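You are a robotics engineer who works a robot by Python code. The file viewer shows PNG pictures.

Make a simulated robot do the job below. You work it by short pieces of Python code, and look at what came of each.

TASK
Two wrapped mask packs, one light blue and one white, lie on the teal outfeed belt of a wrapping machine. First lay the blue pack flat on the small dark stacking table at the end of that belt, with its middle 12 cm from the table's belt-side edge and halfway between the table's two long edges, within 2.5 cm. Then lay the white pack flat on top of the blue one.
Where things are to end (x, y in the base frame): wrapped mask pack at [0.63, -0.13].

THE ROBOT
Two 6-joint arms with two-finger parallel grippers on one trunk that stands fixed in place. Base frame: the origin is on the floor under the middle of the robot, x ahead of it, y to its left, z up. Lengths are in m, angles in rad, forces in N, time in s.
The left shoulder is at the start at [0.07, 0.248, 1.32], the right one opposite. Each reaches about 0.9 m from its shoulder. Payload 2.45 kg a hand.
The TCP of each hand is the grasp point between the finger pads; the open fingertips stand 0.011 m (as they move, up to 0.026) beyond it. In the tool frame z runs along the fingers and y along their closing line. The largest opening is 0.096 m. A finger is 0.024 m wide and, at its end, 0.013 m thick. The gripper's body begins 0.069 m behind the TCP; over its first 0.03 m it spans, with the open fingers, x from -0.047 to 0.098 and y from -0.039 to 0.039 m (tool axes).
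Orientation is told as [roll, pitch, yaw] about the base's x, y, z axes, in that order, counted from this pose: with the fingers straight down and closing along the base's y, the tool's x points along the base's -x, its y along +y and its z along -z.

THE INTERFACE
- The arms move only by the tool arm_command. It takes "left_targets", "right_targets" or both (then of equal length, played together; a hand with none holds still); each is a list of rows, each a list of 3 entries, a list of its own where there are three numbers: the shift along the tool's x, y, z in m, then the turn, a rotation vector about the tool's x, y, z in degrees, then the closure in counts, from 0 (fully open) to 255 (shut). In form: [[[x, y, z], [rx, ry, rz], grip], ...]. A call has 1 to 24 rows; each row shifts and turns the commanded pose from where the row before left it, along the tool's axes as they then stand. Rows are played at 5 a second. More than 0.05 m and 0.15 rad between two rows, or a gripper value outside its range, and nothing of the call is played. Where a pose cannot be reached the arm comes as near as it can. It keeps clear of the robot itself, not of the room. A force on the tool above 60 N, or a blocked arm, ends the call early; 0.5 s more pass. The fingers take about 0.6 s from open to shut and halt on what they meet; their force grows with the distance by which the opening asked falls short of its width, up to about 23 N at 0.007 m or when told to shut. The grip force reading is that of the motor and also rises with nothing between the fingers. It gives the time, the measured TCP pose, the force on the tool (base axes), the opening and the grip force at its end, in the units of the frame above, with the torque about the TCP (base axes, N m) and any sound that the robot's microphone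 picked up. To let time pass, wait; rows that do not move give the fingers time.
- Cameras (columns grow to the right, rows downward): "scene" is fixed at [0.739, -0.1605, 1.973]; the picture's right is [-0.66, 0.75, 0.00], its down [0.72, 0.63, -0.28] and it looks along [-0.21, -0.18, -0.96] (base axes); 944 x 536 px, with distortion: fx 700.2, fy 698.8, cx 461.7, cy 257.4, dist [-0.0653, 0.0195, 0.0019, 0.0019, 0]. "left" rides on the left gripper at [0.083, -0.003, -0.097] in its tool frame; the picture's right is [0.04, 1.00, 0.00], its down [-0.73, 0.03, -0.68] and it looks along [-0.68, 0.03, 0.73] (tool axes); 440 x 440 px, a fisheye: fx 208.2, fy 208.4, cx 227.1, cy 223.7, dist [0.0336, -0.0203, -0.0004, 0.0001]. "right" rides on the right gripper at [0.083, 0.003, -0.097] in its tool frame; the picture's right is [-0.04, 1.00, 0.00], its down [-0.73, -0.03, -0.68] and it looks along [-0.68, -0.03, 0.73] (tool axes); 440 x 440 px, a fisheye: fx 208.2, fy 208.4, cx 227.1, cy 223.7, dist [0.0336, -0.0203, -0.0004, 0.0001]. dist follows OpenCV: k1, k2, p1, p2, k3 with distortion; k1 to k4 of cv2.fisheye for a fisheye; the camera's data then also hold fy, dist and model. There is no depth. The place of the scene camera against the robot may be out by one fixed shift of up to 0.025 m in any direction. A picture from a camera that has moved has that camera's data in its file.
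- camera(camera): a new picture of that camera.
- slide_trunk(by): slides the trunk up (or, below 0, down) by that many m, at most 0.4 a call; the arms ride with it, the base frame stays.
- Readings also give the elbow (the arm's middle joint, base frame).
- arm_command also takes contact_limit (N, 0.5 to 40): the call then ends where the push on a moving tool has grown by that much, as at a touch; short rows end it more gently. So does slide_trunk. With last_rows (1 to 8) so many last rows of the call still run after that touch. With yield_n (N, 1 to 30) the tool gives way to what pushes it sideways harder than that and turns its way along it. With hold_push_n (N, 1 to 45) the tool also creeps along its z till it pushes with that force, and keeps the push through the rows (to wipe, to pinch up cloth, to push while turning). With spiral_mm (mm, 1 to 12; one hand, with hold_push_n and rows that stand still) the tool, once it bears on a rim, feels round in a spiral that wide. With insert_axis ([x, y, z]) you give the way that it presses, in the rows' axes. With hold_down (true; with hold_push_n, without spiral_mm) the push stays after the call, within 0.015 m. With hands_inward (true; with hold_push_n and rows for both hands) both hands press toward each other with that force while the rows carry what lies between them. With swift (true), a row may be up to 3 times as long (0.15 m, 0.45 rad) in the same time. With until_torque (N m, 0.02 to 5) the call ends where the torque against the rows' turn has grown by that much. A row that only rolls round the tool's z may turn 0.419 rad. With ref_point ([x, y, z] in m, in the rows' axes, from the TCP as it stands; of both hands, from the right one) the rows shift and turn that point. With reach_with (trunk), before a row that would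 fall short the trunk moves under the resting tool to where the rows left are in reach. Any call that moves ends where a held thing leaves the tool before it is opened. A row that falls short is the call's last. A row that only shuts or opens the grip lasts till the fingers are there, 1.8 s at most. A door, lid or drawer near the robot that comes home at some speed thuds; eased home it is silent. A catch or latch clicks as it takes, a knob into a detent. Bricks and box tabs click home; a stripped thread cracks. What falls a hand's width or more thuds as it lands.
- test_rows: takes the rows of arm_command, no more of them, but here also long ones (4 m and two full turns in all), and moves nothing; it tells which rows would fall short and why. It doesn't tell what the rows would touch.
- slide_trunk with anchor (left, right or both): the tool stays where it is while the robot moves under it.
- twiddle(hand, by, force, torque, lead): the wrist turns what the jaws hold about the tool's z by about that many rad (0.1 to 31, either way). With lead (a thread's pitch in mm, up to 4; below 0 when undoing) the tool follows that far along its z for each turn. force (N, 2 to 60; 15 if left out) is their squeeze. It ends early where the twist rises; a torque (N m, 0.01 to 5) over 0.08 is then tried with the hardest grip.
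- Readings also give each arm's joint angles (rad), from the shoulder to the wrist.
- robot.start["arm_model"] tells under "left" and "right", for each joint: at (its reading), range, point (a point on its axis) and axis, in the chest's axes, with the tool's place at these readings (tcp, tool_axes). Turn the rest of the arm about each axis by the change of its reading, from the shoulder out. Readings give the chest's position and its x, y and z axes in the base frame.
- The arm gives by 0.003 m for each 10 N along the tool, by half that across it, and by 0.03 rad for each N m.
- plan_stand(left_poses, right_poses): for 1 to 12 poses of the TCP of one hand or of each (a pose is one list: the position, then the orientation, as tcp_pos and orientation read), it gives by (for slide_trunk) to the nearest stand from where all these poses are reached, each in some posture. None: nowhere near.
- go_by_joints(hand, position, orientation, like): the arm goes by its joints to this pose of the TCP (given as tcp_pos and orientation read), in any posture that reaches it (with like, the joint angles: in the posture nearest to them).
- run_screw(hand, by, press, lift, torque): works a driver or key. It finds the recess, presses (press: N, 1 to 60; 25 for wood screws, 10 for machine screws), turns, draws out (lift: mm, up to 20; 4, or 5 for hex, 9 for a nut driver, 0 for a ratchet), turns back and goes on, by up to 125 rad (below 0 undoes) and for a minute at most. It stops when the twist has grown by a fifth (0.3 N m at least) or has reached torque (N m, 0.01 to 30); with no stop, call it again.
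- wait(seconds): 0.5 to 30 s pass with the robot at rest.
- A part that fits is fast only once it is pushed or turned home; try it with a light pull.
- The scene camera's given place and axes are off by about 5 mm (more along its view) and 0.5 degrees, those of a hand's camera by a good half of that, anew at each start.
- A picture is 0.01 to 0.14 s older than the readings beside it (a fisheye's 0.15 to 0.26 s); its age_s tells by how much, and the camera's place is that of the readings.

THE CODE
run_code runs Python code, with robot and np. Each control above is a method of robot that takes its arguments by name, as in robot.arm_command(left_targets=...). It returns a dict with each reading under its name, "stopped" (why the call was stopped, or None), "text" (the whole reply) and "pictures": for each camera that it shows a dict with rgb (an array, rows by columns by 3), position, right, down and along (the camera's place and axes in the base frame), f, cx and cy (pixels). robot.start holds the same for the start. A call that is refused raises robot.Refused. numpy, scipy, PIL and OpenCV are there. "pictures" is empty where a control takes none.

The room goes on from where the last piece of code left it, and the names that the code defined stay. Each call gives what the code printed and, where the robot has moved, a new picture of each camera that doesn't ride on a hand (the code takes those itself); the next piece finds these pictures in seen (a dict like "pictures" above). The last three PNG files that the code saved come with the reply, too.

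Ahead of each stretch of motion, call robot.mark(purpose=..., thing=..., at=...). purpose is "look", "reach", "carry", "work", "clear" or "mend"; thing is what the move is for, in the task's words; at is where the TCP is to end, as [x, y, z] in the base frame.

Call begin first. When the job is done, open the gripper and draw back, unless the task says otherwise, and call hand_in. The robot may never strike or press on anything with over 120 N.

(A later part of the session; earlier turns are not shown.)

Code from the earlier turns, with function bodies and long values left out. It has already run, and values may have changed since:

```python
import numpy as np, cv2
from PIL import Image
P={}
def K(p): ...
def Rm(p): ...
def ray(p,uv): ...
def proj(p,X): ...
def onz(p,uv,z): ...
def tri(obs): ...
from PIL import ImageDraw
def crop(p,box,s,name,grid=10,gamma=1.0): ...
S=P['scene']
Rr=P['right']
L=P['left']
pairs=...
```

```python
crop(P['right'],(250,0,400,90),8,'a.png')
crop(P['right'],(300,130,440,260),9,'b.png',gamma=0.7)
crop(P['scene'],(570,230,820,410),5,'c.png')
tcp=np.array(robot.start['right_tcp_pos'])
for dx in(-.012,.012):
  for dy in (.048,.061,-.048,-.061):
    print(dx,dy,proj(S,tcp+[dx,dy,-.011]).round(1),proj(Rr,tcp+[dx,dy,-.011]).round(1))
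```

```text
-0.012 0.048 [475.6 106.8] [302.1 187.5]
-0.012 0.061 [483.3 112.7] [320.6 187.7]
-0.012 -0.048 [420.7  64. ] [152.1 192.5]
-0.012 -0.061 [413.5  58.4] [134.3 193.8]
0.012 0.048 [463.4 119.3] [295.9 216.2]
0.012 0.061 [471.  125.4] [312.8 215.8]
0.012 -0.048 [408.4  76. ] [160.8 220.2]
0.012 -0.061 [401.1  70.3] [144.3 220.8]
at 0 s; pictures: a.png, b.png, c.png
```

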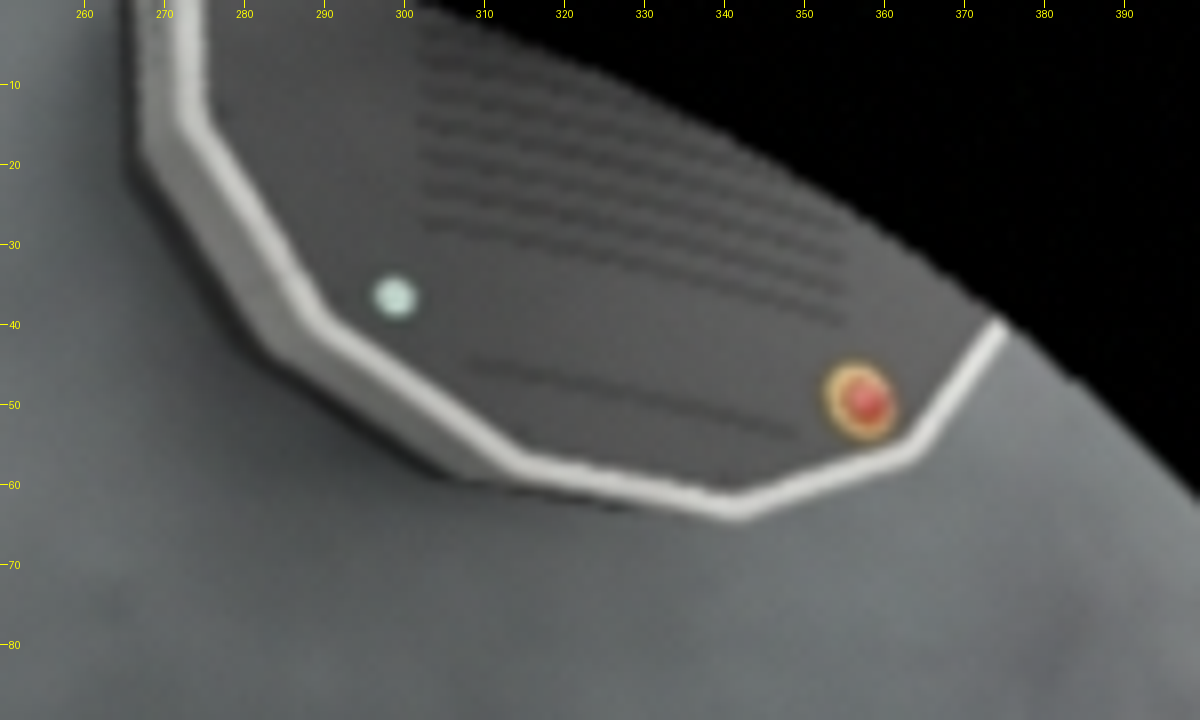

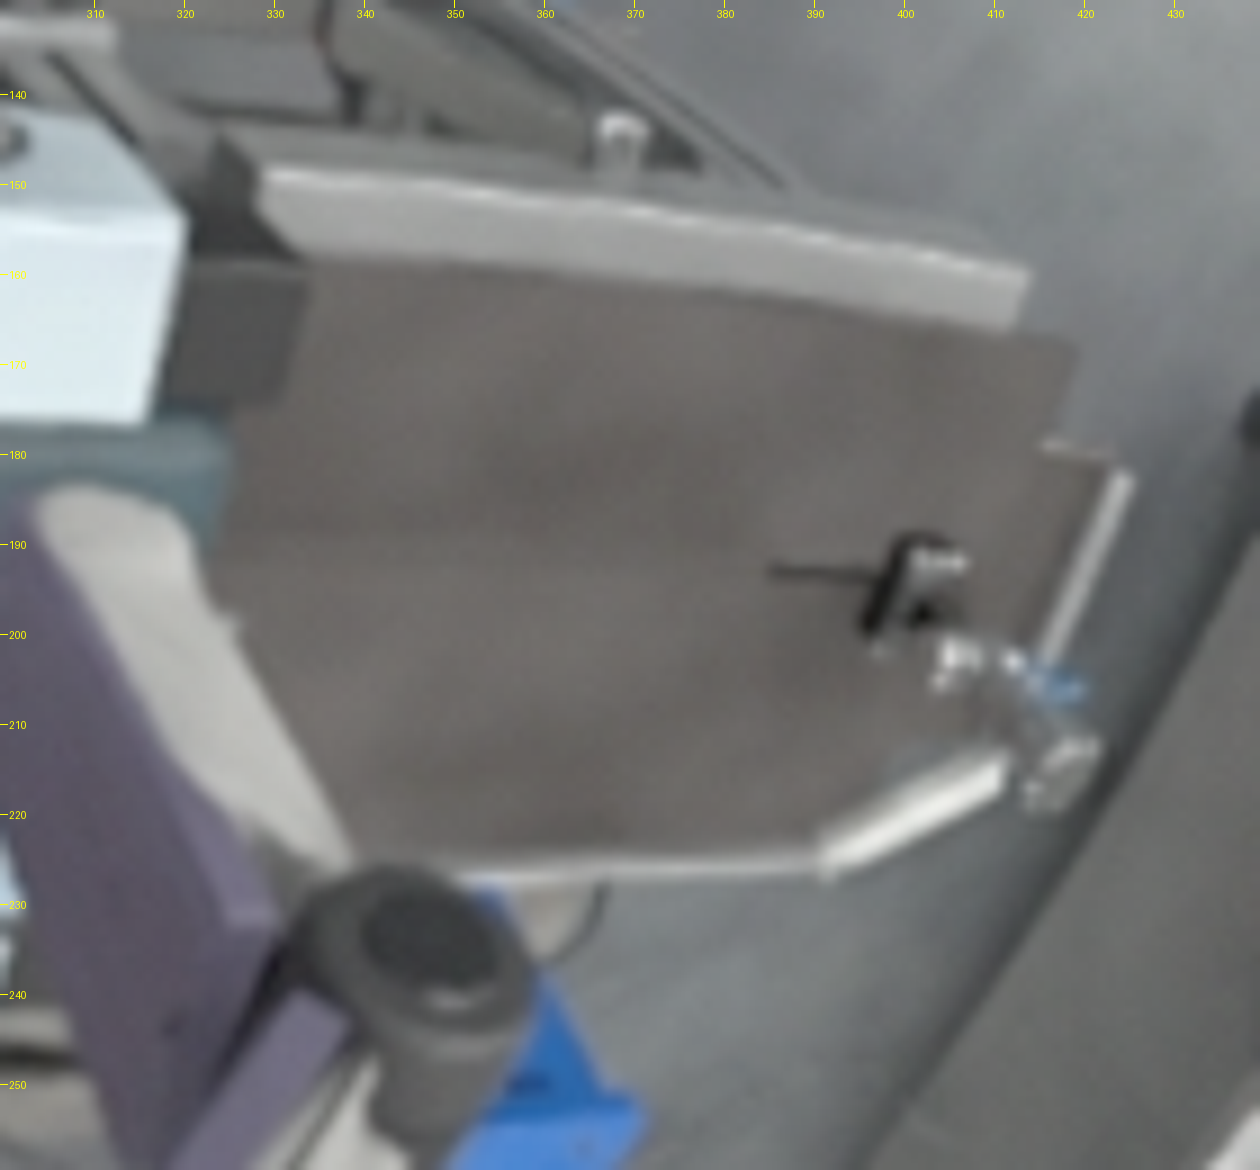

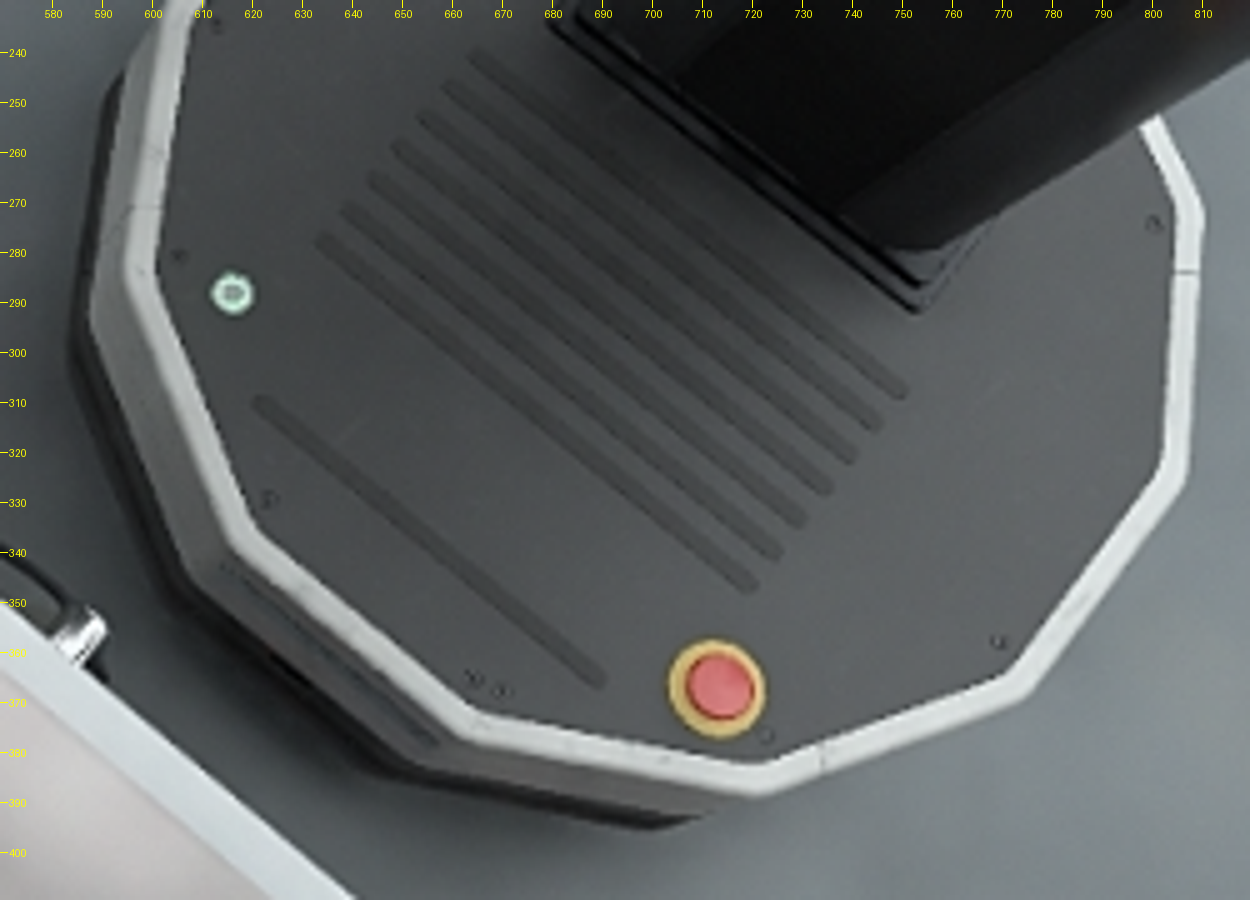

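```python
from scipy.optimize import least_squares
from scipy.spatial.transform import Rotation as Rot
def adj(p,v,local=False):
    q=dict(p); R0=Rm(p)
    U,_,Vt=np.linalg.svd(R0); R0=U@Vt
    R=R0@Rot.from_rotvec(v[3:6]).as_matrix()
    q['position']=p['position']+R0@v[:3]
    q['right'],q['down'],q['along']=R.T
    return q
OB={k:[('scene',S,a),('right',Rr,b)] for k,(a,b) in pairs.items()}
OB['lip near1'].append(('left',L,(105.7,25.3)))
OB['table corner near'].append(('left',L,(119.8,30.2)))
OB['green']=[('scene',S,(616,288)),('right',Rr,(298.9,36.6))]
OB['estop']=[('scene',S,(713.4,366.7)),('right',Rr,(357.8,49.6))]
OB['l0']=[('scene',S,(621,309.3)),('right',Rr,(308,44.3))]
OB['l1']=[('scene',S,(690,366.3)),('right',Rr,(349.5,54))]
OB['knob']=[('scene',S,(633,483)),('right',Rr,(417.5,215.5)),('left',L,(59.5,105))]
OB['endlip']=[('scene',S,(688.5,502.5)),('right',Rr,(424.5,182)),('left',L,(153.3,50.3))]
OB['farlip0']=[('scene',S,(437,429)),('left',L,(24,168.5))]
OB['farlip1']=[('right',Rr,(391.5,226.8)),('left',L,(124.5,159))]
OB['rail far outer'].append(('left',L,(10.5,190.7)))
def bundle(OB,extra=None,verbose=True):
    names=list(OB)
    X0=np.array([tri([(p,uv) for _,p,uv in OB[k]])[0] for k in names])
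    idx={'scene':0,'right':6,'left':12}
    def res(x):
        r=[x[0:3]/.014,x[3:6]/.007,x[6:9]/.0025,x[9:12]/.004,x[12:15]/.0025,x[15:18]/.004]
        X=dict(zip(names,x[18:].reshape(-1,3)))
        cache={}
        for k in names:
            for c,p,uv in OB[k]:
                if id(p) not in cache: cache[id(p)]=adj(p,x[idx[c]:idx[c]+6])
                r.append((proj(cache[id(p)],X[k])-uv)/.7)
        s=adj(S,x[:6])
        r.append((proj(s,tcp+[.012,.060,-.011])-(478.5,130.5))/1.5)
        r.append((proj(s,tcp+[-.012,.060,-.011])-(492.5,117.5))/1.5)
        if 'l0' in X: r.append([(X['l0'][1]+X['l1'][1])/.004,(X['l0'][0]-X['l1'][0])/.002])
        return np.concatenate(r)
    o=least_squares(res,np.r_[np.zeros(18),X0.ravel()],loss='soft_l1',x_scale=.01)
    X=dict(zip(names,o.x[18:].reshape(-1,3)))
    if verbose:
        print(o.cost,o.x[:18].round(4).reshape(3,6), Rm(S)@o.x[:3])
        for k in names: print(k,X[k].round(4))
    return o.x[:18].reshape(3,6),X
cal,X=bundle(OB)
Sc=adj(S,cal[0])
for z in (.895,.9,.905):
    b=onz(Sc,[(386.3,261.7),(340.8,309.7),(436.5,396.5),(482.5,345)],z); w=onz(Sc,[(252.8,157.8),(228.5,214),(343.5,249.5),(366,191.5)],z)
    for q in(b,w): print(z,q[:,:2].round(4).tolist(),np.linalg.norm(q-np.roll(q,1,0),axis=1).round(4),q.mean(0).round(4))
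print(onz(Sc,[(517,318.5),(426.5,421),(678.5,456),(437,429)],.84))
```

```text
6.33092834525319 [[-0.0138 -0.001  -0.0078  0.0045  0.0019 -0.0014]
 [ 0.0009  0.0008 -0.0008 -0.0018  0.0016  0.0021]
 [ 0.0002 -0.0023 -0.0001 -0.0006 -0.0006  0.0013]] [ 0.00996062 -0.00955662  0.00781107]
white far +y [ 0.6271 -0.5275  0.9053]
white near +y [ 0.5313 -0.5681  0.9091]
white near -y [ 0.6124 -0.7565  0.9051]
blue near -y [ 0.5961 -0.4624  0.9034]
blue far -y [ 0.7012 -0.462   0.9062]
rail near outer [ 0.4919 -0.2955  0.8947]
rail near inner [ 0.5451 -0.2953  0.8967]
rail far outer [ 0.7752 -0.2948  0.8948]
rail far inner [ 0.7229 -0.2963  0.8951]
slot end [ 0.6127 -0.0307  0.854 ]
lip near0 [ 0.4993 -0.2496  0.8399]
lip near1 [0.4988 0.0502 0.8415]
table corner near [0.5179 0.0816 0.8512]
green [ 0.1678 -0.1531  0.2507]
estop [0.1683 0.1522 0.2577]
l0 [ 0.203  -0.1094  0.2506]
l1 [0.2035 0.109  0.2504]
knob [0.6126 0.0321 0.9562]
endlip [0.5641 0.1358 0.8524]
farlip0 [ 0.7365 -0.229   0.8653]
farlip1 [0.7448 0.0665 0.8641]
0.895 [[0.5949, -0.4647], [0.7006, -0.4648], [0.7012, -0.2604], [0.5946, -0.2596]] [0.2051 0.1057 0.2044 0.1066] [ 0.6479 -0.3624  0.895 ]
0.895 [[0.6112, -0.7618], [0.7085, -0.7185], [0.6259, -0.5311], [0.5284, -0.5735]] [0.2057 0.1065 0.2047 0.1063] [ 0.6185 -0.6462  0.895 ]
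0.9 [[0.5957, -0.4633], [0.7009, -0.4634], [0.7014, -0.26], [0.5953, -0.2592]] [0.2041 0.1052 0.2035 0.1061] [ 0.6483 -0.3615  0.9   ]
0.9 [[0.6118, -0.7591], [0.7086, -0.716], [0.6265, -0.5295], [0.5294, -0.5717]] [0.2047 0.106  0.2038 0.1059] [ 0.6191 -0.644   0.9   ]
0.905 [[0.5964, -0.462], [0.7011, -0.4621], [0.7017, -0.2596], [0.596, -0.2588]] [0.2032 0.1047 0.2025 0.1056] [ 0.6488 -0.3606  0.905 ]
0.905 [[0.6124, -0.7563], [0.7088, -0.7134], [0.6271, -0.5278], [0.5304, -0.5698]] [0.2038 0.1055 0.2028 0.1054] [ 0.6197 -0.6419  0.905 ]
[[ 0.51558237 -0.25023932  0.84      ]
 [ 0.73815223 -0.25112714  0.84      ]
 [ 0.51618688  0.08458435  0.84      ]
 [ 0.73636879 -0.23026766  0.84      ]]
at 0 s; pictures: none, as the robot has not moved
```

```python
R0=np.diag([-1.,1,-1])
def Rori(o): return Rot.from_euler('xyz',o).as_matrix()@R0
def oriR(R): return Rot.from_matrix(R@R0.T).as_euler('xyz')
def Rz(d): return Rot.from_euler('z',d,degrees=True).as_matrix()
def Ry(d): return Rot.from_euler('y',d,degrees=True).as_matrix()
def Rx(d): return Rot.from_euler('x',d,degrees=True).as_matrix()
AM=robot.start['arm_model']
CH=np.array(robot.start['chest position']); CA=np.array(robot.start['chest axes']).T
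def fk(h,q,dz=0):
    m=AM[h]; R=np.eye(3); t=np.zeros(3); pts=[]
    for i in range(7):
        p=np.array(m['point'][i]); pts.append(R@p+t)
        Ri=Rot.from_rotvec(np.array(m['axis'][i])*(q[i]-m['at'][i])).as_matrix()
        t=t+R@(p-Ri@p); R=R@Ri
    c=CH+[0,0,dz]
    return c+CA@(R@m['tcp']+t), CA@R@np.array(m['tool_axes']).T, [c+CA@p for p in pts]
def ik(h,p,R,q0,dz=0):
    m=AM[h]; I=[0,1,3,4,5,6]; rg=np.array(m['range'])[I]
    def f(x):
        q=np.zeros(7);q[I]=x;a,B,_=fk(h,q,dz)
        return np.r_[a-p,.3*Rot.from_matrix(B@R.T).as_rotvec()]
    o=least_squares(f,np.clip(np.array(q0)[I],rg[:,0]+1e-3,rg[:,1]-1e-3),bounds=(rg[:,0],rg[:,1]))
    q=np.zeros(7);q[I]=o.x
    return q,np.linalg.norm(o.fun)
def follow(h,poses,q0,dz=0,n=8):
    q=np.array(q0); p0,Ra,_=fk(h,q,dz)
    for p,R in poses:
        rv=Rot.from_matrix(R@Ra.T).as_rotvec(); em=0
        for s in np.linspace(0,1,n+1)[1:]:
            q,e=ik(h,p0+(np.array(p)-p0)*s,Rot.from_rotvec(rv*s).as_matrix()@Ra,q,dz); em=max(e,em)
        pts=fk(h,q,dz)[2]
        print(np.round(p,3),q.round(2),round(em,4),'elbow',pts[3].round(2),'wrist',pts[5].round(2))
        p0,Ra=np.array(p),R
    return q
qr=robot.start['right_joint angles']; ql=robot.start['left_joint angles']
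for dz in (0,-.15):
  for yaw in (90,-90):
    print('right',dz,yaw)
    D=Rz(yaw)@R0
    follow('right',[([.649,-.361,.92],D),([.515,-.361,.92],D),([.48,-.361,.9],Ry(-90)@D),([.59,-.13,.88],Ry(-75)@D),([.62,-.64,.92],Rz(24)@D),([.48,-.6,.9],Ry(-90)@D)],qr,dz)
    print('left',dz,yaw)
    follow('left',[([.42,-.1,1.0],Ry(-90)@D),([.48,-.361,.9],Ry(-90)@D),([.59,-.13,.88],Ry(-75)@D),([.61,-.2,.905],Rz(-30)@Ry(-90)@D)],ql,dz)
print(onz(Sc,[(496,324),(427,401.5),(410,252),(340,330)],.9))
Rc=adj(Rr,cal[1])
print('rod',tri([(Sc,(399.5,387)),(Rc,(294,237))]))
```

```text
right 0 90
[ 0.649 -0.361  0.92 ] [ 1.75  0.21  0.    1.09 -0.06 -0.66 -1.73] 0.0 elbow [ 0.44 -0.33  1.35] wrist [ 0.65 -0.36  1.13]
[ 0.515 -0.361  0.92 ] [ 1.95  0.32  0.    1.72 -0.5  -0.24 -1.38] 0.0 elbow [ 0.41 -0.37  1.42] wrist [ 0.52 -0.36  1.13]
[ 0.48  -0.361  0.9  ] [ 1.3   0.03  0.    1.8  -2.86 -2.01  1.71] 0.0999 elbow [ 0.42 -0.26  1.19] wrist [ 0.3  -0.26  0.9 ]
[ 0.59 -0.13  0.88] [ 1.45 -0.31  0.    1.64 -2.83 -1.5   1.59] 0.0822 elbow [ 0.42 -0.13  1.24] wrist [ 0.39 -0.13  0.93]
[ 0.62 -0.64  0.92] [ 1.23  0.61  0.    0.03 -2.86  1.24  0.48] 0.0879 elbow [ 0.35 -0.47  1.19] wrist [ 0.6  -0.65  1.12]
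[ 0.48 -0.6   0.9 ] [ 0.45  0.65  0.    0.03 -0.28  1.41 -0.88] 0.1065 elbow [ 0.17 -0.48  1.04] wrist [ 0.3  -0.66  0.82]
left 0 90
[ 0.42 -0.1   1.  ] [ 1.34 -0.4   0.    1.74  2.86 -2.01 -1.79] 0.2294 elbow [0.4  0.1  1.21] wrist [0.31 0.11 0.91]
[ 0.48  -0.361  0.9  ] [ 0.49 -0.4   0.    0.03  2.73 -1.21 -1.77] 0.3135 elbow [0.2 0.1 1. ] wrist [ 0.36 -0.02  0.76]
[ 0.59 -0.13  0.88] [ 0.68 -0.4   0.    0.03  2.86 -0.77 -1.62] 0.2908 elbow [0.26 0.1  1.03] wrist [ 0.46 -0.02  0.82]
[ 0.61  -0.2    0.905] [ 0.73 -0.4   0.    0.03  2.61 -0.89 -1.5 ] 0.1627 elbow [0.28 0.1  1.04] wrist [ 0.49 -0.02  0.84]
right 0 -90
[ 0.649 -0.361  0.92 ] [ 1.75  0.21  0.    1.09 -0.06 -0.66  1.41] 0.0 elbow [ 0.44 -0.33  1.35] wrist [ 0.65 -0.36  1.13]
[ 0.515 -0.361  0.92 ] [ 1.95  0.32  0.    1.72 -0.5  -0.24  1.76] 0.0 elbow [ 0.41 -0.37  1.42] wrist [ 0.51 -0.36  1.13]
[ 0.48  -0.361  0.9  ] [ 1.3   0.36  0.    1.79 -0.41  2.01  1.48] 0.0666 elbow [ 0.4  -0.38  1.2 ] wrist [ 0.28 -0.37  0.91]
[ 0.59 -0.13  0.88] [ 1.45 -0.31  0.    1.64  0.31  1.5   1.59] 0.0082 elbow [ 0.42 -0.13  1.24] wrist [ 0.39 -0.13  0.93]
[ 0.62 -0.64  0.92] [ 1.61  0.75  0.    0.88 -2.67  0.59  3.  ] 0.1212 elbow [ 0.35 -0.5   1.3 ] wrist [ 0.52 -0.66  1.09]
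[ 0.48 -0.6   0.9 ] [ 1.22  0.81  0.    1.31 -0.76  1.74  1.76] 0.0693 elbow [ 0.3  -0.52  1.2 ] wrist [ 0.27 -0.6   0.9 ]
left 0 -90
[ 0.42 -0.1   1.  ] [ 1.28 -0.4   0.    1.65 -2.86 -2.01  1.55] 0.2223 elbow [0.39 0.1  1.19] wrist [0.31 0.1  0.89]
[ 0.48  -0.361  0.9  ] [ 0.72 -0.4   0.    0.31 -2.86 -1.16  1.16] 0.3861 elbow [0.27 0.1  1.04] wrist [ 0.41 -0.02  0.78]
[ 0.59 -0.13  0.88] [ 0.69 -0.4   0.    0.03 -2.86 -0.79  1.11] 0.3548 elbow [0.27 0.1  1.03] wrist [ 0.47 -0.02  0.83]
[ 0.61  -0.2    0.905] [ 0.86 -0.4   0.    0.03 -2.86 -0.47  1.05] 0.2225 elbow [0.31 0.1  1.07] wrist [ 0.54 -0.02  0.9 ]
right -0.15 90
[ 0.649 -0.361  0.92 ] [ 2.08  0.23  0.    1.27 -0.15 -0.8  -1.66] 0.0 elbow [ 0.4  -0.33  1.32] wrist [ 0.65 -0.36  1.13]
[ 0.515 -0.361  0.92 ] [ 2.33  0.36  0.    1.87 -0.55 -0.49 -1.35] 0.0 elbow [ 0.35 -0.38  1.39] wrist [ 0.52 -0.36  1.13]
[ 0.48  -0.361  0.9  ] [ 2.87  2.57  0.    2.06 -2.86 -0.16 -1.29] 0.0837 elbow [ 0.02 -0.45  0.86] wrist [ 0.32 -0.39  0.88]
[ 0.59 -0.13  0.88] [ 2.97  2.57  0.    2.34 -2.69 -0.75 -1.31] 0.2031 elbow [ 0.05 -0.45  0.85] wrist [ 0.32 -0.35  0.97]
[ 0.62 -0.64  0.92] [ 1.81  0.64  0.    0.58 -0.16 -1.2  -2.56] 0.1538 elbow [ 0.37 -0.47  1.21] wrist [ 0.62 -0.64  1.13]
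[ 0.48 -0.6   0.9 ] [ 2.22  1.57  0.    1.75 -1.44  0.95 -1.79] 0.0277 elbow [ 0.09 -0.62  1.14] wrist [ 0.28 -0.6   0.9 ]
left -0.15 90
[ 0.42 -0.1   1.  ] [ 1.99 -0.4   0.    2.42  2.86 -2.01 -1.52] 0.256 elbow [0.4  0.1  1.28] wrist [0.31 0.18 0.99]
[ 0.48  -0.361  0.9  ] [ 0.64 -0.4   0.    0.03  2.7  -1.24 -1.72] 0.3733 elbow [0.25 0.1  0.87] wrist [ 0.44 -0.02  0.66]
[ 0.59 -0.13  0.88] [ 0.86 -0.4   0.    0.03  2.86 -0.71 -1.56] 0.3531 elbow [0.31 0.1  0.92] wrist [ 0.54 -0.02  0.75]
[ 0.61  -0.2    0.905] [ 0.92 -0.4   0.    0.03  2.52 -0.87 -1.33] 0.2371 elbow [0.33 0.1  0.94] wrist [ 0.57 -0.02  0.78]
right -0.15 -90
[ 0.649 -0.361  0.92 ] [ 2.08  0.23  0.    1.27 -0.15 -0.8   1.48] 0.0 elbow [ 0.4  -0.33  1.32] wrist [ 0.65 -0.36  1.13]
[ 0.515 -0.361  0.92 ] [ 2.33  0.36  0.    1.87 -0.55 -0.49  1.79] 0.0 elbow [ 0.35 -0.38  1.39] wrist [ 0.51 -0.36  1.13]
[ 0.48  -0.361  0.9  ] [ 2.87  2.57  0.    2.06 -2.86 -0.16  1.85] 0.0837 elbow [ 0.01 -0.45  0.86] wrist [ 0.32 -0.39  0.88]
[ 0.59 -0.13  0.88] [ 2.97  2.57  0.    2.34 -2.69 -0.75  1.83] 0.2031 elbow [ 0.05 -0.45  0.85] wrist [ 0.32 -0.35  0.97]
[ 0.62 -0.64  0.92] [ 1.81  0.64  0.    0.58 -0.16 -1.2   0.58] 0.1537 elbow [ 0.37 -0.47  1.21] wrist [ 0.62 -0.64  1.13]
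[ 0.48 -0.6   0.9 ] [ 2.21  1.57  0.    1.75 -1.44  0.95  1.35] 0.0277 elbow [ 0.09 -0.62  1.14] wrist [ 0.28 -0.6   0.9 ]
left -0.15 -90
[ 0.42 -0.1   1.  ] [ 1.81 -0.4   0.    2.22 -2.86 -2.01  1.77] 0.2731 elbow [0.41 0.1  1.22] wrist [0.33 0.17 0.93]
[ 0.48  -0.361  0.9  ] [ 1.07 -0.4   0.    0.81 -2.86 -1.57  1.3 ] 0.4404 elbow [0.36 0.1  0.98] wrist [0.45 0.01 0.69]
[ 0.59 -0.13  0.88] [ 1.53 -0.4   0.    1.37 -2.86 -1.3   1.54] 0.4118 elbow [0.41 0.1  1.13] wrist [0.49 0.06 0.82]
[ 0.61  -0.2    0.905] [ 1.09 -0.4   0.    0.03 -2.86 -0.31  1.12] 0.2665 elbow [0.36 0.1  0.98] wrist [ 0.63 -0.02  0.87]
[[ 0.55629517 -0.26504336  0.9       ]
 [ 0.71661083 -0.26578409  0.9       ]
 [ 0.55843284 -0.44575855  0.9       ]
 [ 0.72504842 -0.44178873  0.9       ]]
rod (array([ 0.72875928, -0.31310333,  0.899373  ]), [np.float64(0.0011824246498645906), np.float64(0.0011824246498647309)])
at 0 s; pictures: none, as the robot has not moved
```

```python
ST=dict(robot.start); GR=0
def pose(r=None):
    r=r or ST
    return np.array(r['right_tcp_pos']),Rori(r['right_orientation'])
def rows_from(poses,grips,start=None):
    p,R=start or pose(); rows=[]
    for (p1,R1),g in zip(poses,grips):
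        rows.append([(R.T@(np.array(p1)-p)).tolist(),Rot.from_matrix(R.T@R1).as_rotvec(degrees=True).tolist(),int(round(g))])
        p,R=np.array(p1),R1
    return rows
def ease(n,a=.25):
    t=(np.arange(n)+.5)/n; v=np.minimum(1,np.minimum(t,1-t)/a); return np.cumsum(v)/v.sum()
from math import comb
def bez(C,s):
    n=len(C)-1; return sum(comb(n,i)*s**i*(1-s)**(n-i)*np.array(C[i],float) for i in range(n+1))
def path(p1,R1,n,via=(),start=None):
    p,R=start or pose(); rv=Rot.from_matrix(R1@R.T).as_rotvec()
    return [(bez([p,*via,p1],s),Rot.from_rotvec(rv*s).as_matrix()@R) for s in ease(n)]
def show(r):
    print('stopped:',r['stopped'],'| t',r['time_s'])
    for k in ['right_tcp_pos','right_orientation','right_force','right_wrist_torque','right_finger_gap','right_grip_force','right_joint angles','chest position']: print('  ',k,r.get(k))
    for l in r['text'].split('\n'):
        if not l.startswith(('left_','right_','time_s','chest','trunk')): print('  >',l)
def play(poses,grips=None,start=None,quiet=False,**kw):
    global ST,GR
    if grips is None: grips=[GR]*len(poses)
    r=robot.arm_command(right_targets=rows_from(poses,grips,start),**kw); ST=r; GR=grips[-1]
    if not quiet: show(r)
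    return r
def snap(name,s=2):
    p=robot.camera(camera='right')['pictures']['right']
    Image.fromarray(p['rgb']).resize((440*s,440*s),Image.BICUBIC).save(name); return p
D=Rz(-90)@R0
tgt=[.648,-.361,.985]
ps=path(tgt,D,15,via=[[.62,-.37,1.12]])
print(robot.test_rows(right_targets=rows_from(ps,[0]*15))['text'])
robot.mark(purpose='reach',thing='blue mask pack',at=tgt)
play(ps)
H1=snap('h1.png',3)
```

```text
every row is in reach
stopped: None | t 4.2
   right_tcp_pos [0.6461, -0.3594, 0.9872]
   right_orientation [0.001, -0.004, -1.57]
   right_force [-0.1, 0.0, -0.7]
   right_wrist_torque [-0.02, 0.03, -0.03]
   right_finger_gap 0.096
   right_grip_force 0.0
   right_joint angles [1.934, 0.22, 0.0, 1.257, -0.133, -0.667, 1.468]
   chest position [0.0058, -0.001, 1.3202]
  > right joints allow a turn about the tool's z of: [1.571, -4.363]
at 4 s; pictures: scene, h1.png
```

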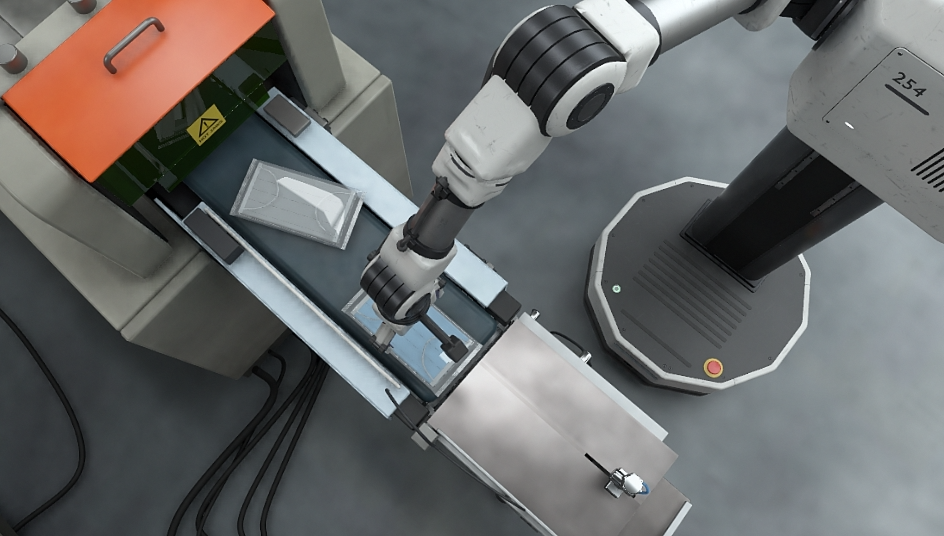

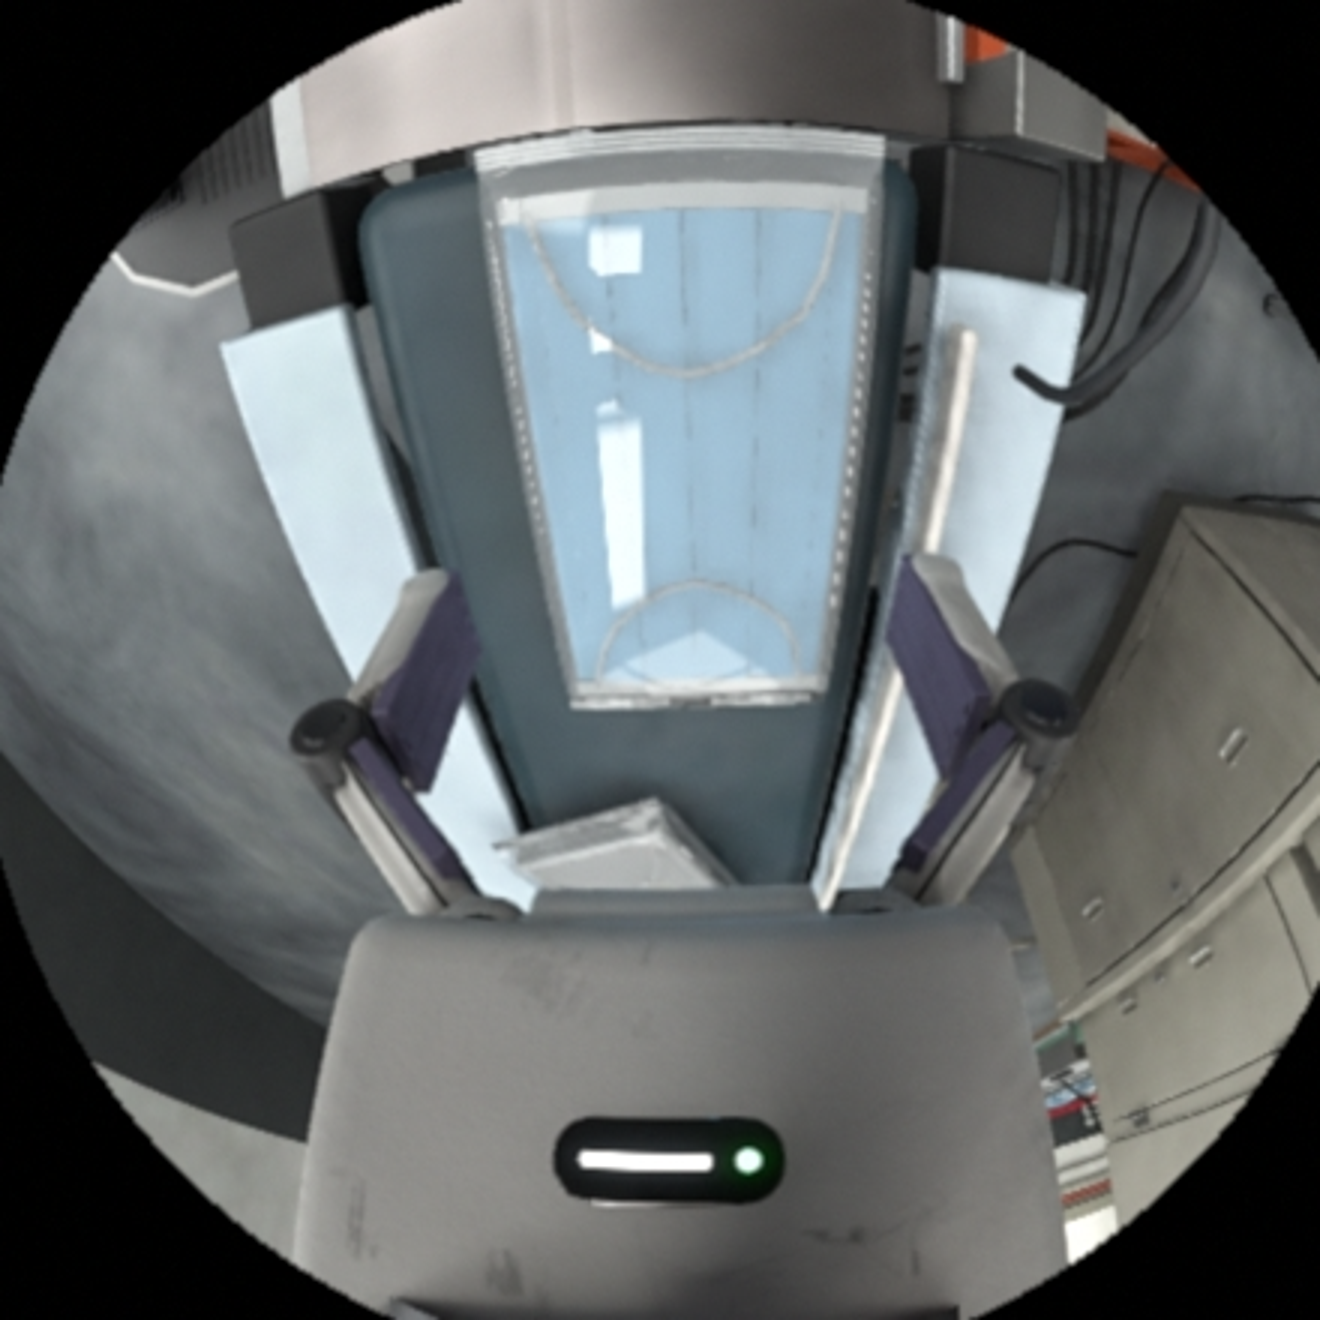

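```python
H1=robot.camera(camera='right')['pictures']['right']
crop(H1,(60,10,380,140),5,'a.png')
crop(H1,(150,200,300,305),10,'b.png')
crop(Rr,(140,165,310,250),9,'c.png')
```

```text
at 4 s; pictures: a.png, b.png, c.png
```

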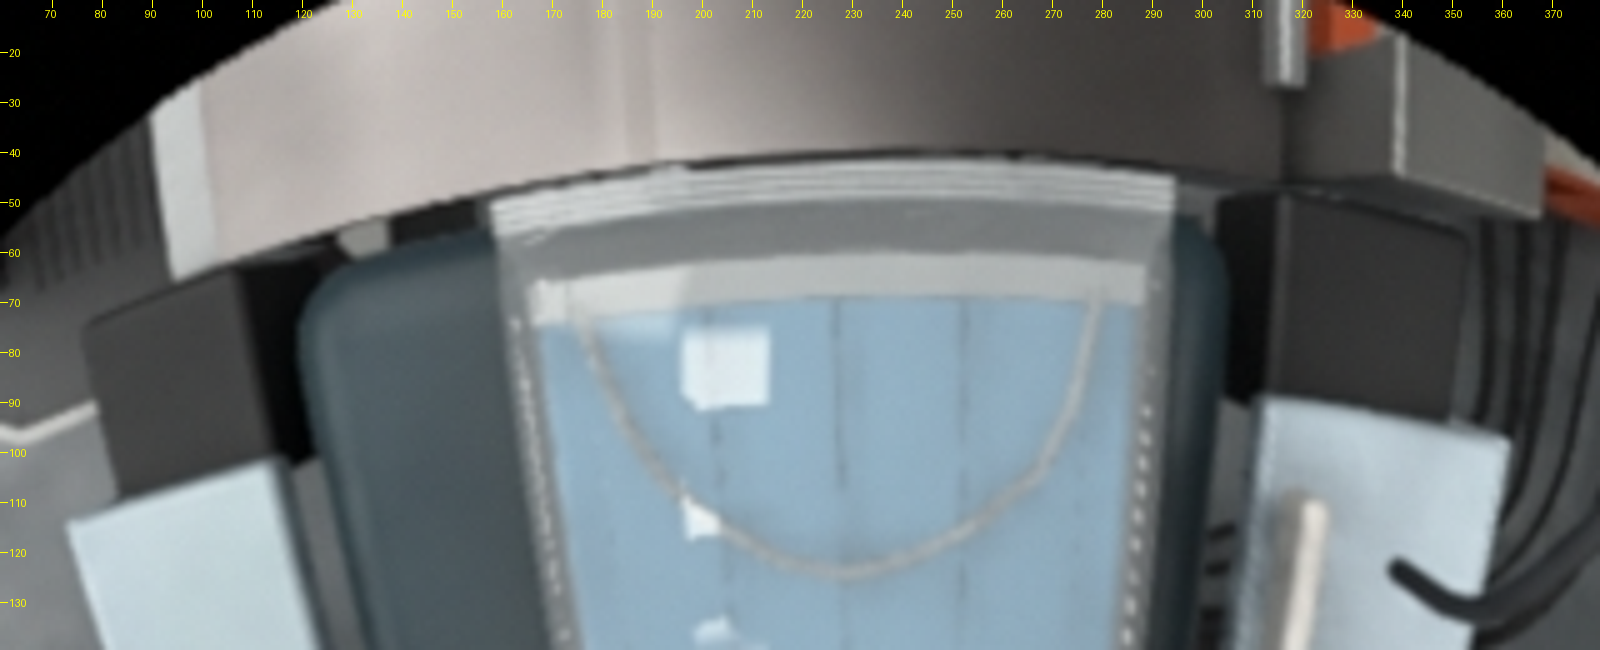

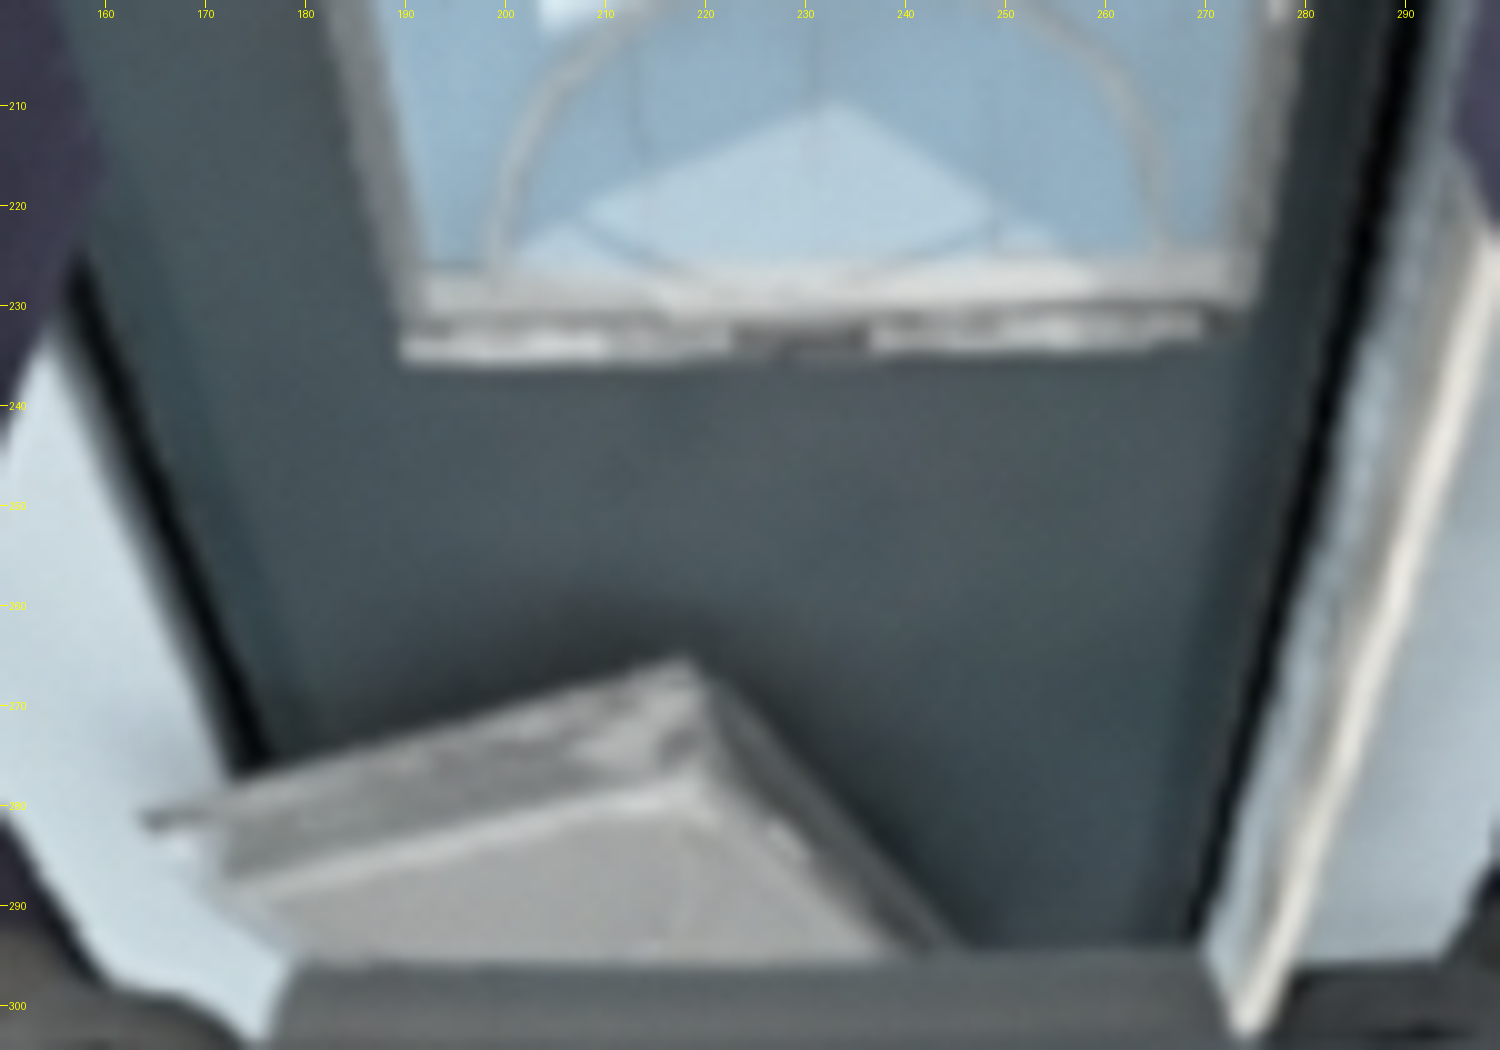

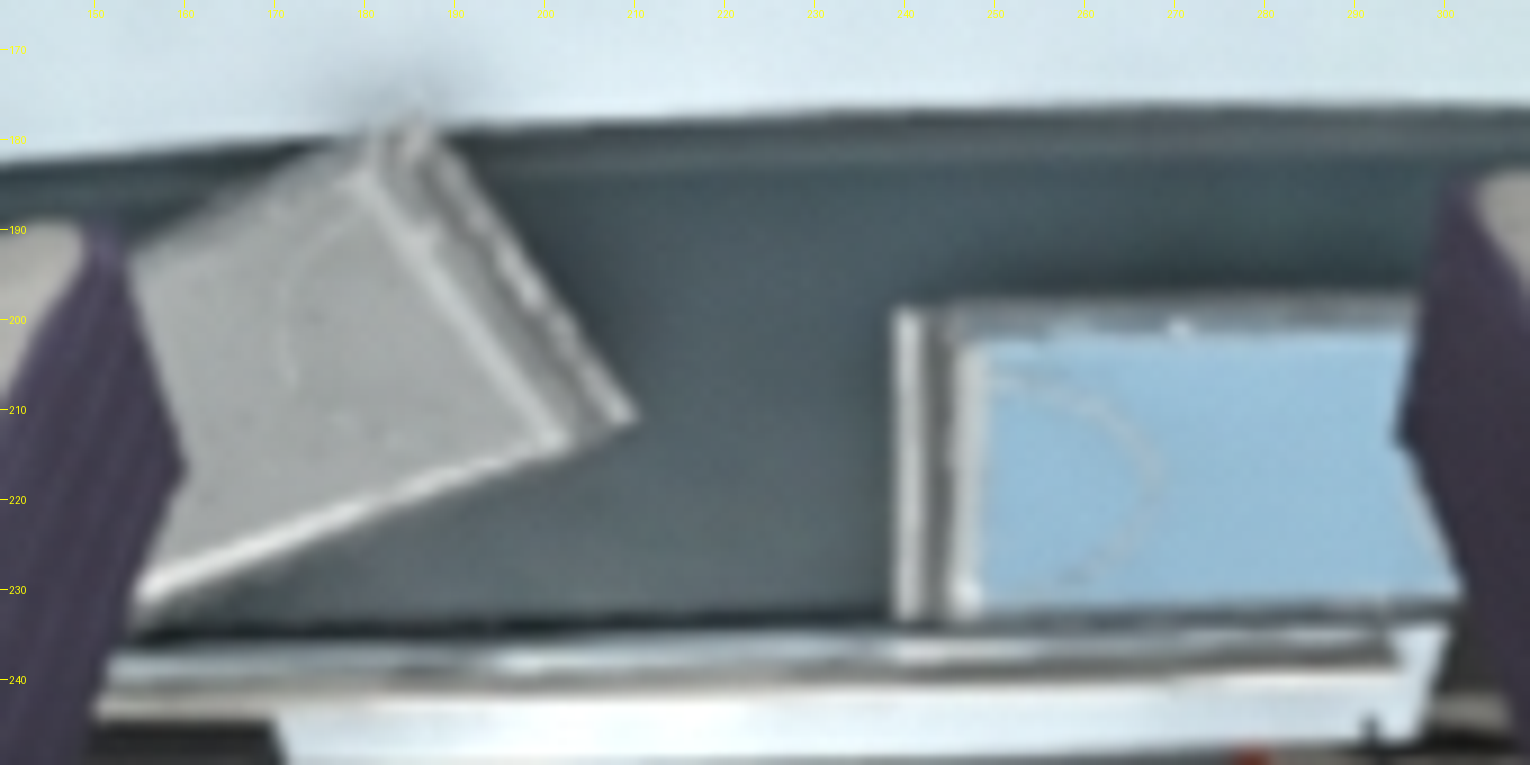

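```python
def add(k,*o): OB.setdefault(k,[]).extend(o)
add('white far +y',('right',H1,(218.3,264.8)))
add('white near +y',('right',H1,(162.5,281)))
add('blue near -y',('right',H1,(189.5,235.8)))
add('blue far -y',('right',H1,(274.5,233.3)))
add('rail near outer',('right',H1,(72.5,114)))
add('rail near inner',('right',H1,(114.8,100.8)))
add('rail far outer',('right',H1,(361.5,97)))
add('rail far inner',('right',H1,(311.5,88.7)))
add('lip near0',('right',H1,(94,65.5)))
add('farlip0',('right',H1,(317,26.7)))
add('blue near +y',('right',H1,(157.3,49.8)),('scene',S,(482.5,345)))
add('blue far +y',('right',H1,(294.5,44.8)),('scene',S,(436.5,396.5)))
add('mask near +y',('right',H1,(165,66)),('scene',S,(472,342)))
add('mask far +y',('right',H1,(288.5,62.7)),('scene',S,(432.3,386)))
add('loop +y',('right',H1,(229,124)),('scene',S,(427.5,341.5)))
add('loop -y',('right',H1,(231.5,194.3)),('scene',S,(393,312.5)),('right',Rr,(267.5,217)))
add('mask near -y',('right',H1,(192,226.5)),('scene',S,(393,273)),('right',Rr,(249.3,202.5)))
add('mask far -y',('right',H1,(272.7,224.3)),('scene',S,(353.5,315.5)),('right',Rr,(248.8,232)))
add('block near',('right',H1,(75.5,74.8)),('scene',S,(521,305)),('right',Rr,(333.5,158.5)))
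add('table c0',('right',H1,(102.5,62.3)),('scene',S,(518,318.5)))
add('table c1',('right',H1,(316,47)),('scene',S,(426.5,421)))
add('rod',('right',H1,(322.5,110)),('scene',S,(399.5,387)))
cal,X=bundle(OB); Sc=adj(S,cal[0])
Hc=adj(H1,cal[1])
print(onz(Hc,[(119,80),(305,70),(128,135),(176,275),(159,228),(289,205),(269,290),(140,58),(157,55)],.9))
```

```text
16.94528379357667 [[-0.0133 -0.0037 -0.0064  0.0023  0.0013 -0.0002]
 [ 0.0005  0.0003 -0.0001 -0.0052  0.0036  0.0036]
 [-0.001  -0.0013 -0.0004 -0.0009 -0.0017  0.0008]] [ 0.00743072 -0.01111886  0.00717998]
white far +y [ 0.6273 -0.5271  0.906 ]
white near +y [ 0.5314 -0.5674  0.9101]
white near -y [ 0.6122 -0.755   0.9069]
blue near -y [ 0.5959 -0.462   0.9068]
blue far -y [ 0.7012 -0.4617  0.9079]
rail near outer [ 0.4926 -0.2954  0.8956]
rail near inner [ 0.5462 -0.2951  0.8965]
rail far outer [ 0.7751 -0.2948  0.8975]
rail far inner [ 0.7225 -0.2958  0.8967]
slot end [ 0.6133 -0.0317  0.8566]
lip near0 [ 0.4998 -0.2493  0.8441]
lip near1 [0.4997 0.0493 0.8436]
table corner near [0.5187 0.0806 0.8533]
green [ 0.1717 -0.1528  0.256 ]
estop [0.1722 0.1514 0.2624]
l0 [ 0.2066 -0.1092  0.2555]
l1 [0.2072 0.1084 0.255 ]
knob [0.613  0.0312 0.958 ]
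endlip [0.5649 0.1346 0.8546]
farlip0 [ 0.7365 -0.2299  0.8668]
farlip1 [0.7447 0.0658 0.8669]
blue near +y [ 0.5969 -0.2586  0.9073]
blue far +y [ 0.7011 -0.2588  0.9095]
mask near +y [ 0.6047 -0.2735  0.9184]
mask far +y [ 0.6946 -0.2744  0.917 ]
loop +y [ 0.6493 -0.3247  0.9185]
loop -y [ 0.6495 -0.3969  0.9133]
mask near -y [ 0.6032 -0.44    0.9131]
mask far -y [ 0.6949 -0.4388  0.9149]
block near [ 0.5048 -0.2564  0.8903]
table c0 [ 0.5167 -0.2494  0.8528]
table c1 [ 0.739  -0.2515  0.859 ]
rod [ 0.7282 -0.311   0.9125]
[[ 0.55680132 -0.27660177  0.9       ]
 [ 0.71385635 -0.27896057  0.9       ]
 [ 0.55359677 -0.33049713  0.9       ]
 [ 0.55429253 -0.56317956  0.9       ]
 [ 0.55610818 -0.45395724  0.9       ]
 [ 0.71550651 -0.42365339  0.9       ]
 [ 0.71440532 -0.62225608  0.9       ]
 [ 0.57925965 -0.2616256   0.9       ]
 [ 0.59411541 -0.26227188  0.9       ]]
at 4 s; pictures: none, as the robot has not moved
```

```python
def ortho(p,org,ax,ay,rx,ry,name,res=.0002,tick=.01):
    a=np.arange(rx[0],rx[1],res); b=np.arange(ry[0],ry[1],res)
    A,B=np.meshgrid(a,b); Xw=np.array(org)+A.reshape(-1,1)*np.array(ax)+B.reshape(-1,1)*np.array(ay)
    uv=proj(p,Xw).reshape(len(b),len(a),2).astype(np.float32)
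    im=Image.fromarray(cv2.remap(p['rgb'],uv[...,0],uv[...,1],cv2.INTER_CUBIC)); d=ImageDraw.Draw(im)
    for u in np.arange(np.ceil(rx[0]/tick)*tick,rx[1],tick):
        x=(u-rx[0])/res; d.text((x-12,2),'%.0f'%(u*1000),fill='yellow')
        for v in np.arange(np.ceil(ry[0]/tick)*tick,ry[1],tick):
            y=(v-ry[0])/res; d.ellipse([x-1,y-1,x+1,y+1],fill='red'); d.text((2,y-5),'%.0f'%(v*1000),fill='yellow')
    if name: im.save(name)
    return im
p,R=pose()
ortho(Hc,p+R[:,0]*.012,R[:,1],R[:,2],(-.1,.1),(-.09,.03),'a.png',res=.00015)
ortho(Hc,[0,0,.91],[1,0,0],[0,1,0],(.57,.76),(-.48,-.24),'b.png')
ortho(Sc,[0,0,.91],[1,0,0],[0,1,0],(.57,.76),(-.48,-.24),'c.png')
for dz in (.03,0,-.05,-.1,-.15,-.2):
  for ph in (0,10,15,20,30):
    out=[]
    for pt in ([.468,-.36,.905],[.468,-.62,.905],[.58,-.13,.89]):
        q,e=ik('right',np.array(pt),Ry(-90+ph)@D,[1.4,.3,0,1.7,-.3,1.6,1.5],dz)
        out.append(str(q[[1,3,4,5]].round(2))+' %.3f'%e)
    print(dz,ph,out)
```

```text
0.03 0 ['[ 0.34  1.71 -0.37  2.01] 0.020', '[ 0.78  1.16 -0.68  1.75] 0.000', '[-0.26  1.42  0.25  1.76] 0.000']
0.03 10 ['[ 0.35  1.85 -0.38  1.94] 0.000', '[ 0.86  1.3  -0.85  1.55] 0.000', '[-0.29  1.55  0.29  1.61] 0.000']
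0.03 15 ['[ 0.37  1.9  -0.39  1.85] 0.000', '[ 0.91  1.36 -0.92  1.43] 0.000', '[-0.3   1.6   0.3   1.52] 0.000']
0.03 20 ['[ 0.39  1.95 -0.39  1.75] 0.000', '[ 0.95  1.41 -0.98  1.3 ] 0.000', '[-0.31  1.64  0.31  1.43] 0.000']
0.03 30 ['[ 0.43  2.02 -0.38  1.54] 0.000', '[ 1.03  1.48 -1.07  1.02] 0.000', '[-0.33  1.71  0.31  1.21] 0.000']
0 0 ['[ 0.39  1.83 -0.45  2.01] 0.024', '[ 0.85  1.28 -0.79  1.73] 0.000', '[-0.29  1.53  0.29  1.79] 0.000']
0 10 ['[ 0.39  1.95 -0.43  1.95] 0.000', '[ 0.95  1.41 -0.95  1.5 ] 0.000', '[-0.32  1.65  0.32  1.62] 0.000']
0 15 ['[ 0.42  2.   -0.43  1.85] 0.000', '[ 1.    1.46 -1.02  1.36] 0.000', '[-0.33  1.7   0.33  1.53] 0.000']
0 20 ['[ 0.44  2.04 -0.43  1.75] 0.000', '[ 1.05  1.5  -1.07  1.21] 0.000', '[-0.34  1.74  0.33  1.43] 0.000']
0 30 ['[ 0.48  2.11 -0.41  1.53] 0.000', '[ 1.15  1.57 -1.15  0.89] 0.000', '[-0.36  1.79  0.32  1.21] 0.000']
-0.05 0 ['[ 0.48  2.01 -0.58  2.01] 0.023', '[ 1.    1.46 -0.99  1.64] 0.000', '[-0.33  1.71  0.34  1.81] 0.000']
-0.05 10 ['[ 0.47  2.11 -0.51  1.94] 0.000', '[ 1.14  1.56 -1.14  1.32] 0.000', '[-0.37  1.81  0.36  1.63] 0.000']
-0.05 15 ['[ 0.5   2.15 -0.5   1.83] 0.000', '[ 1.22  1.61 -1.2   1.13] 0.000', '[-0.38  1.85  0.36  1.53] 0.000']
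-0.05 20 ['[ 0.53  2.19 -0.49  1.72] 0.000', '[ 1.31  1.64 -1.25  0.92] 0.000', '[-0.39  1.88  0.36  1.42] 0.000']
-0.05 30 ['[ 0.57  2.24 -0.43  1.48] 0.000', '[ 1.57  1.68 -1.27  0.37] 0.002', '[-0.4   1.92  0.32  1.19] 0.002']
-0.1 0 ['[ 0.57  2.16 -0.67  2.01] 0.015', '[ 1.22  1.61 -1.22  1.41] 0.000', '[-0.38  1.86  0.4   1.81] 0.000']
-0.1 10 ['[ 0.57  2.25 -0.59  1.89] 0.000', '[ 1.57  1.68 -1.46  0.8 ] 0.003', '[-0.4   1.94  0.37  1.62] 0.005']
-0.1 15 ['[ 0.61  2.29 -0.56  1.77] 0.000', '[ 1.57  1.69 -1.43  0.7 ] 0.014', '[-0.4   1.98  0.35  1.52] 0.008']
-0.1 20 ['[ 0.64  2.32 -0.53  1.65] 0.000', '[ 1.57  1.69 -1.39  0.58] 0.024', '[-0.4   2.    0.32  1.41] 0.010']
-0.1 30 ['[ 0.68  2.36 -0.43  1.4 ] 0.000', '[ 1.57  1.69 -1.18  0.31] 0.038', '[-0.4   2.03  0.26  1.16] 0.013']
-0.15 0 ['[ 0.63  2.29 -0.71  2.01] 0.003', '[ 1.57  1.69 -1.49  0.98] 0.015', '[-0.4   1.99  0.39  1.8 ] 0.009']
-0.15 10 ['[ 0.7   2.37 -0.64  1.79] 0.000', '[ 1.57  1.69 -1.45  0.78] 0.039', '[-0.4   2.06  0.33  1.6 ] 0.016']
-0.15 15 ['[ 0.73  2.41 -0.6   1.66] 0.000', '[ 1.57  1.69 -1.42  0.67] 0.050', '[-0.4   2.09  0.3   1.49] 0.019']
-0.15 20 ['[ 0.77  2.43 -0.54  1.53] 0.000', '[ 1.57  1.69 -1.36  0.53] 0.059', '[-0.4   2.11  0.27  1.37] 0.021']
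-0.15 30 ['[ 0.81  2.46 -0.38  1.28] 0.000', '[ 1.57  1.69 -0.89  0.2 ] 0.071', '[-0.4   2.12  0.2   1.11] 0.022']
-0.2 0 ['[ 0.74  2.41 -0.76  1.91] 0.000', '[ 1.57  1.69 -1.49  0.96] 0.049', '[-0.4   2.1   0.36  1.78] 0.020']
-0.2 10 ['[ 0.85  2.48 -0.66  1.64] 0.000', '[ 1.57  1.69 -1.43  0.74] 0.073', '[-0.4   2.16  0.29  1.56] 0.026']
-0.2 15 ['[ 0.89  2.51 -0.58  1.51] 0.000', '[ 1.57  1.69 -1.38  0.6 ] 0.083', '[-0.4   2.18  0.25  1.44] 0.028']
-0.2 20 ['[ 0.93  2.51 -0.49  1.37] 0.004', '[ 1.57  1.7  -1.27  0.43] 0.091', '[-0.4   2.19  0.21  1.32] 0.029']
-0.2 30 ['[ 0.95  2.51 -0.26  1.11] 0.008', '[1.57 1.7  0.58 0.16] 0.097', '[-0.4   2.19  0.13  1.04] 0.029']
at 4 s; pictures: a.png, b.png, c.png
```

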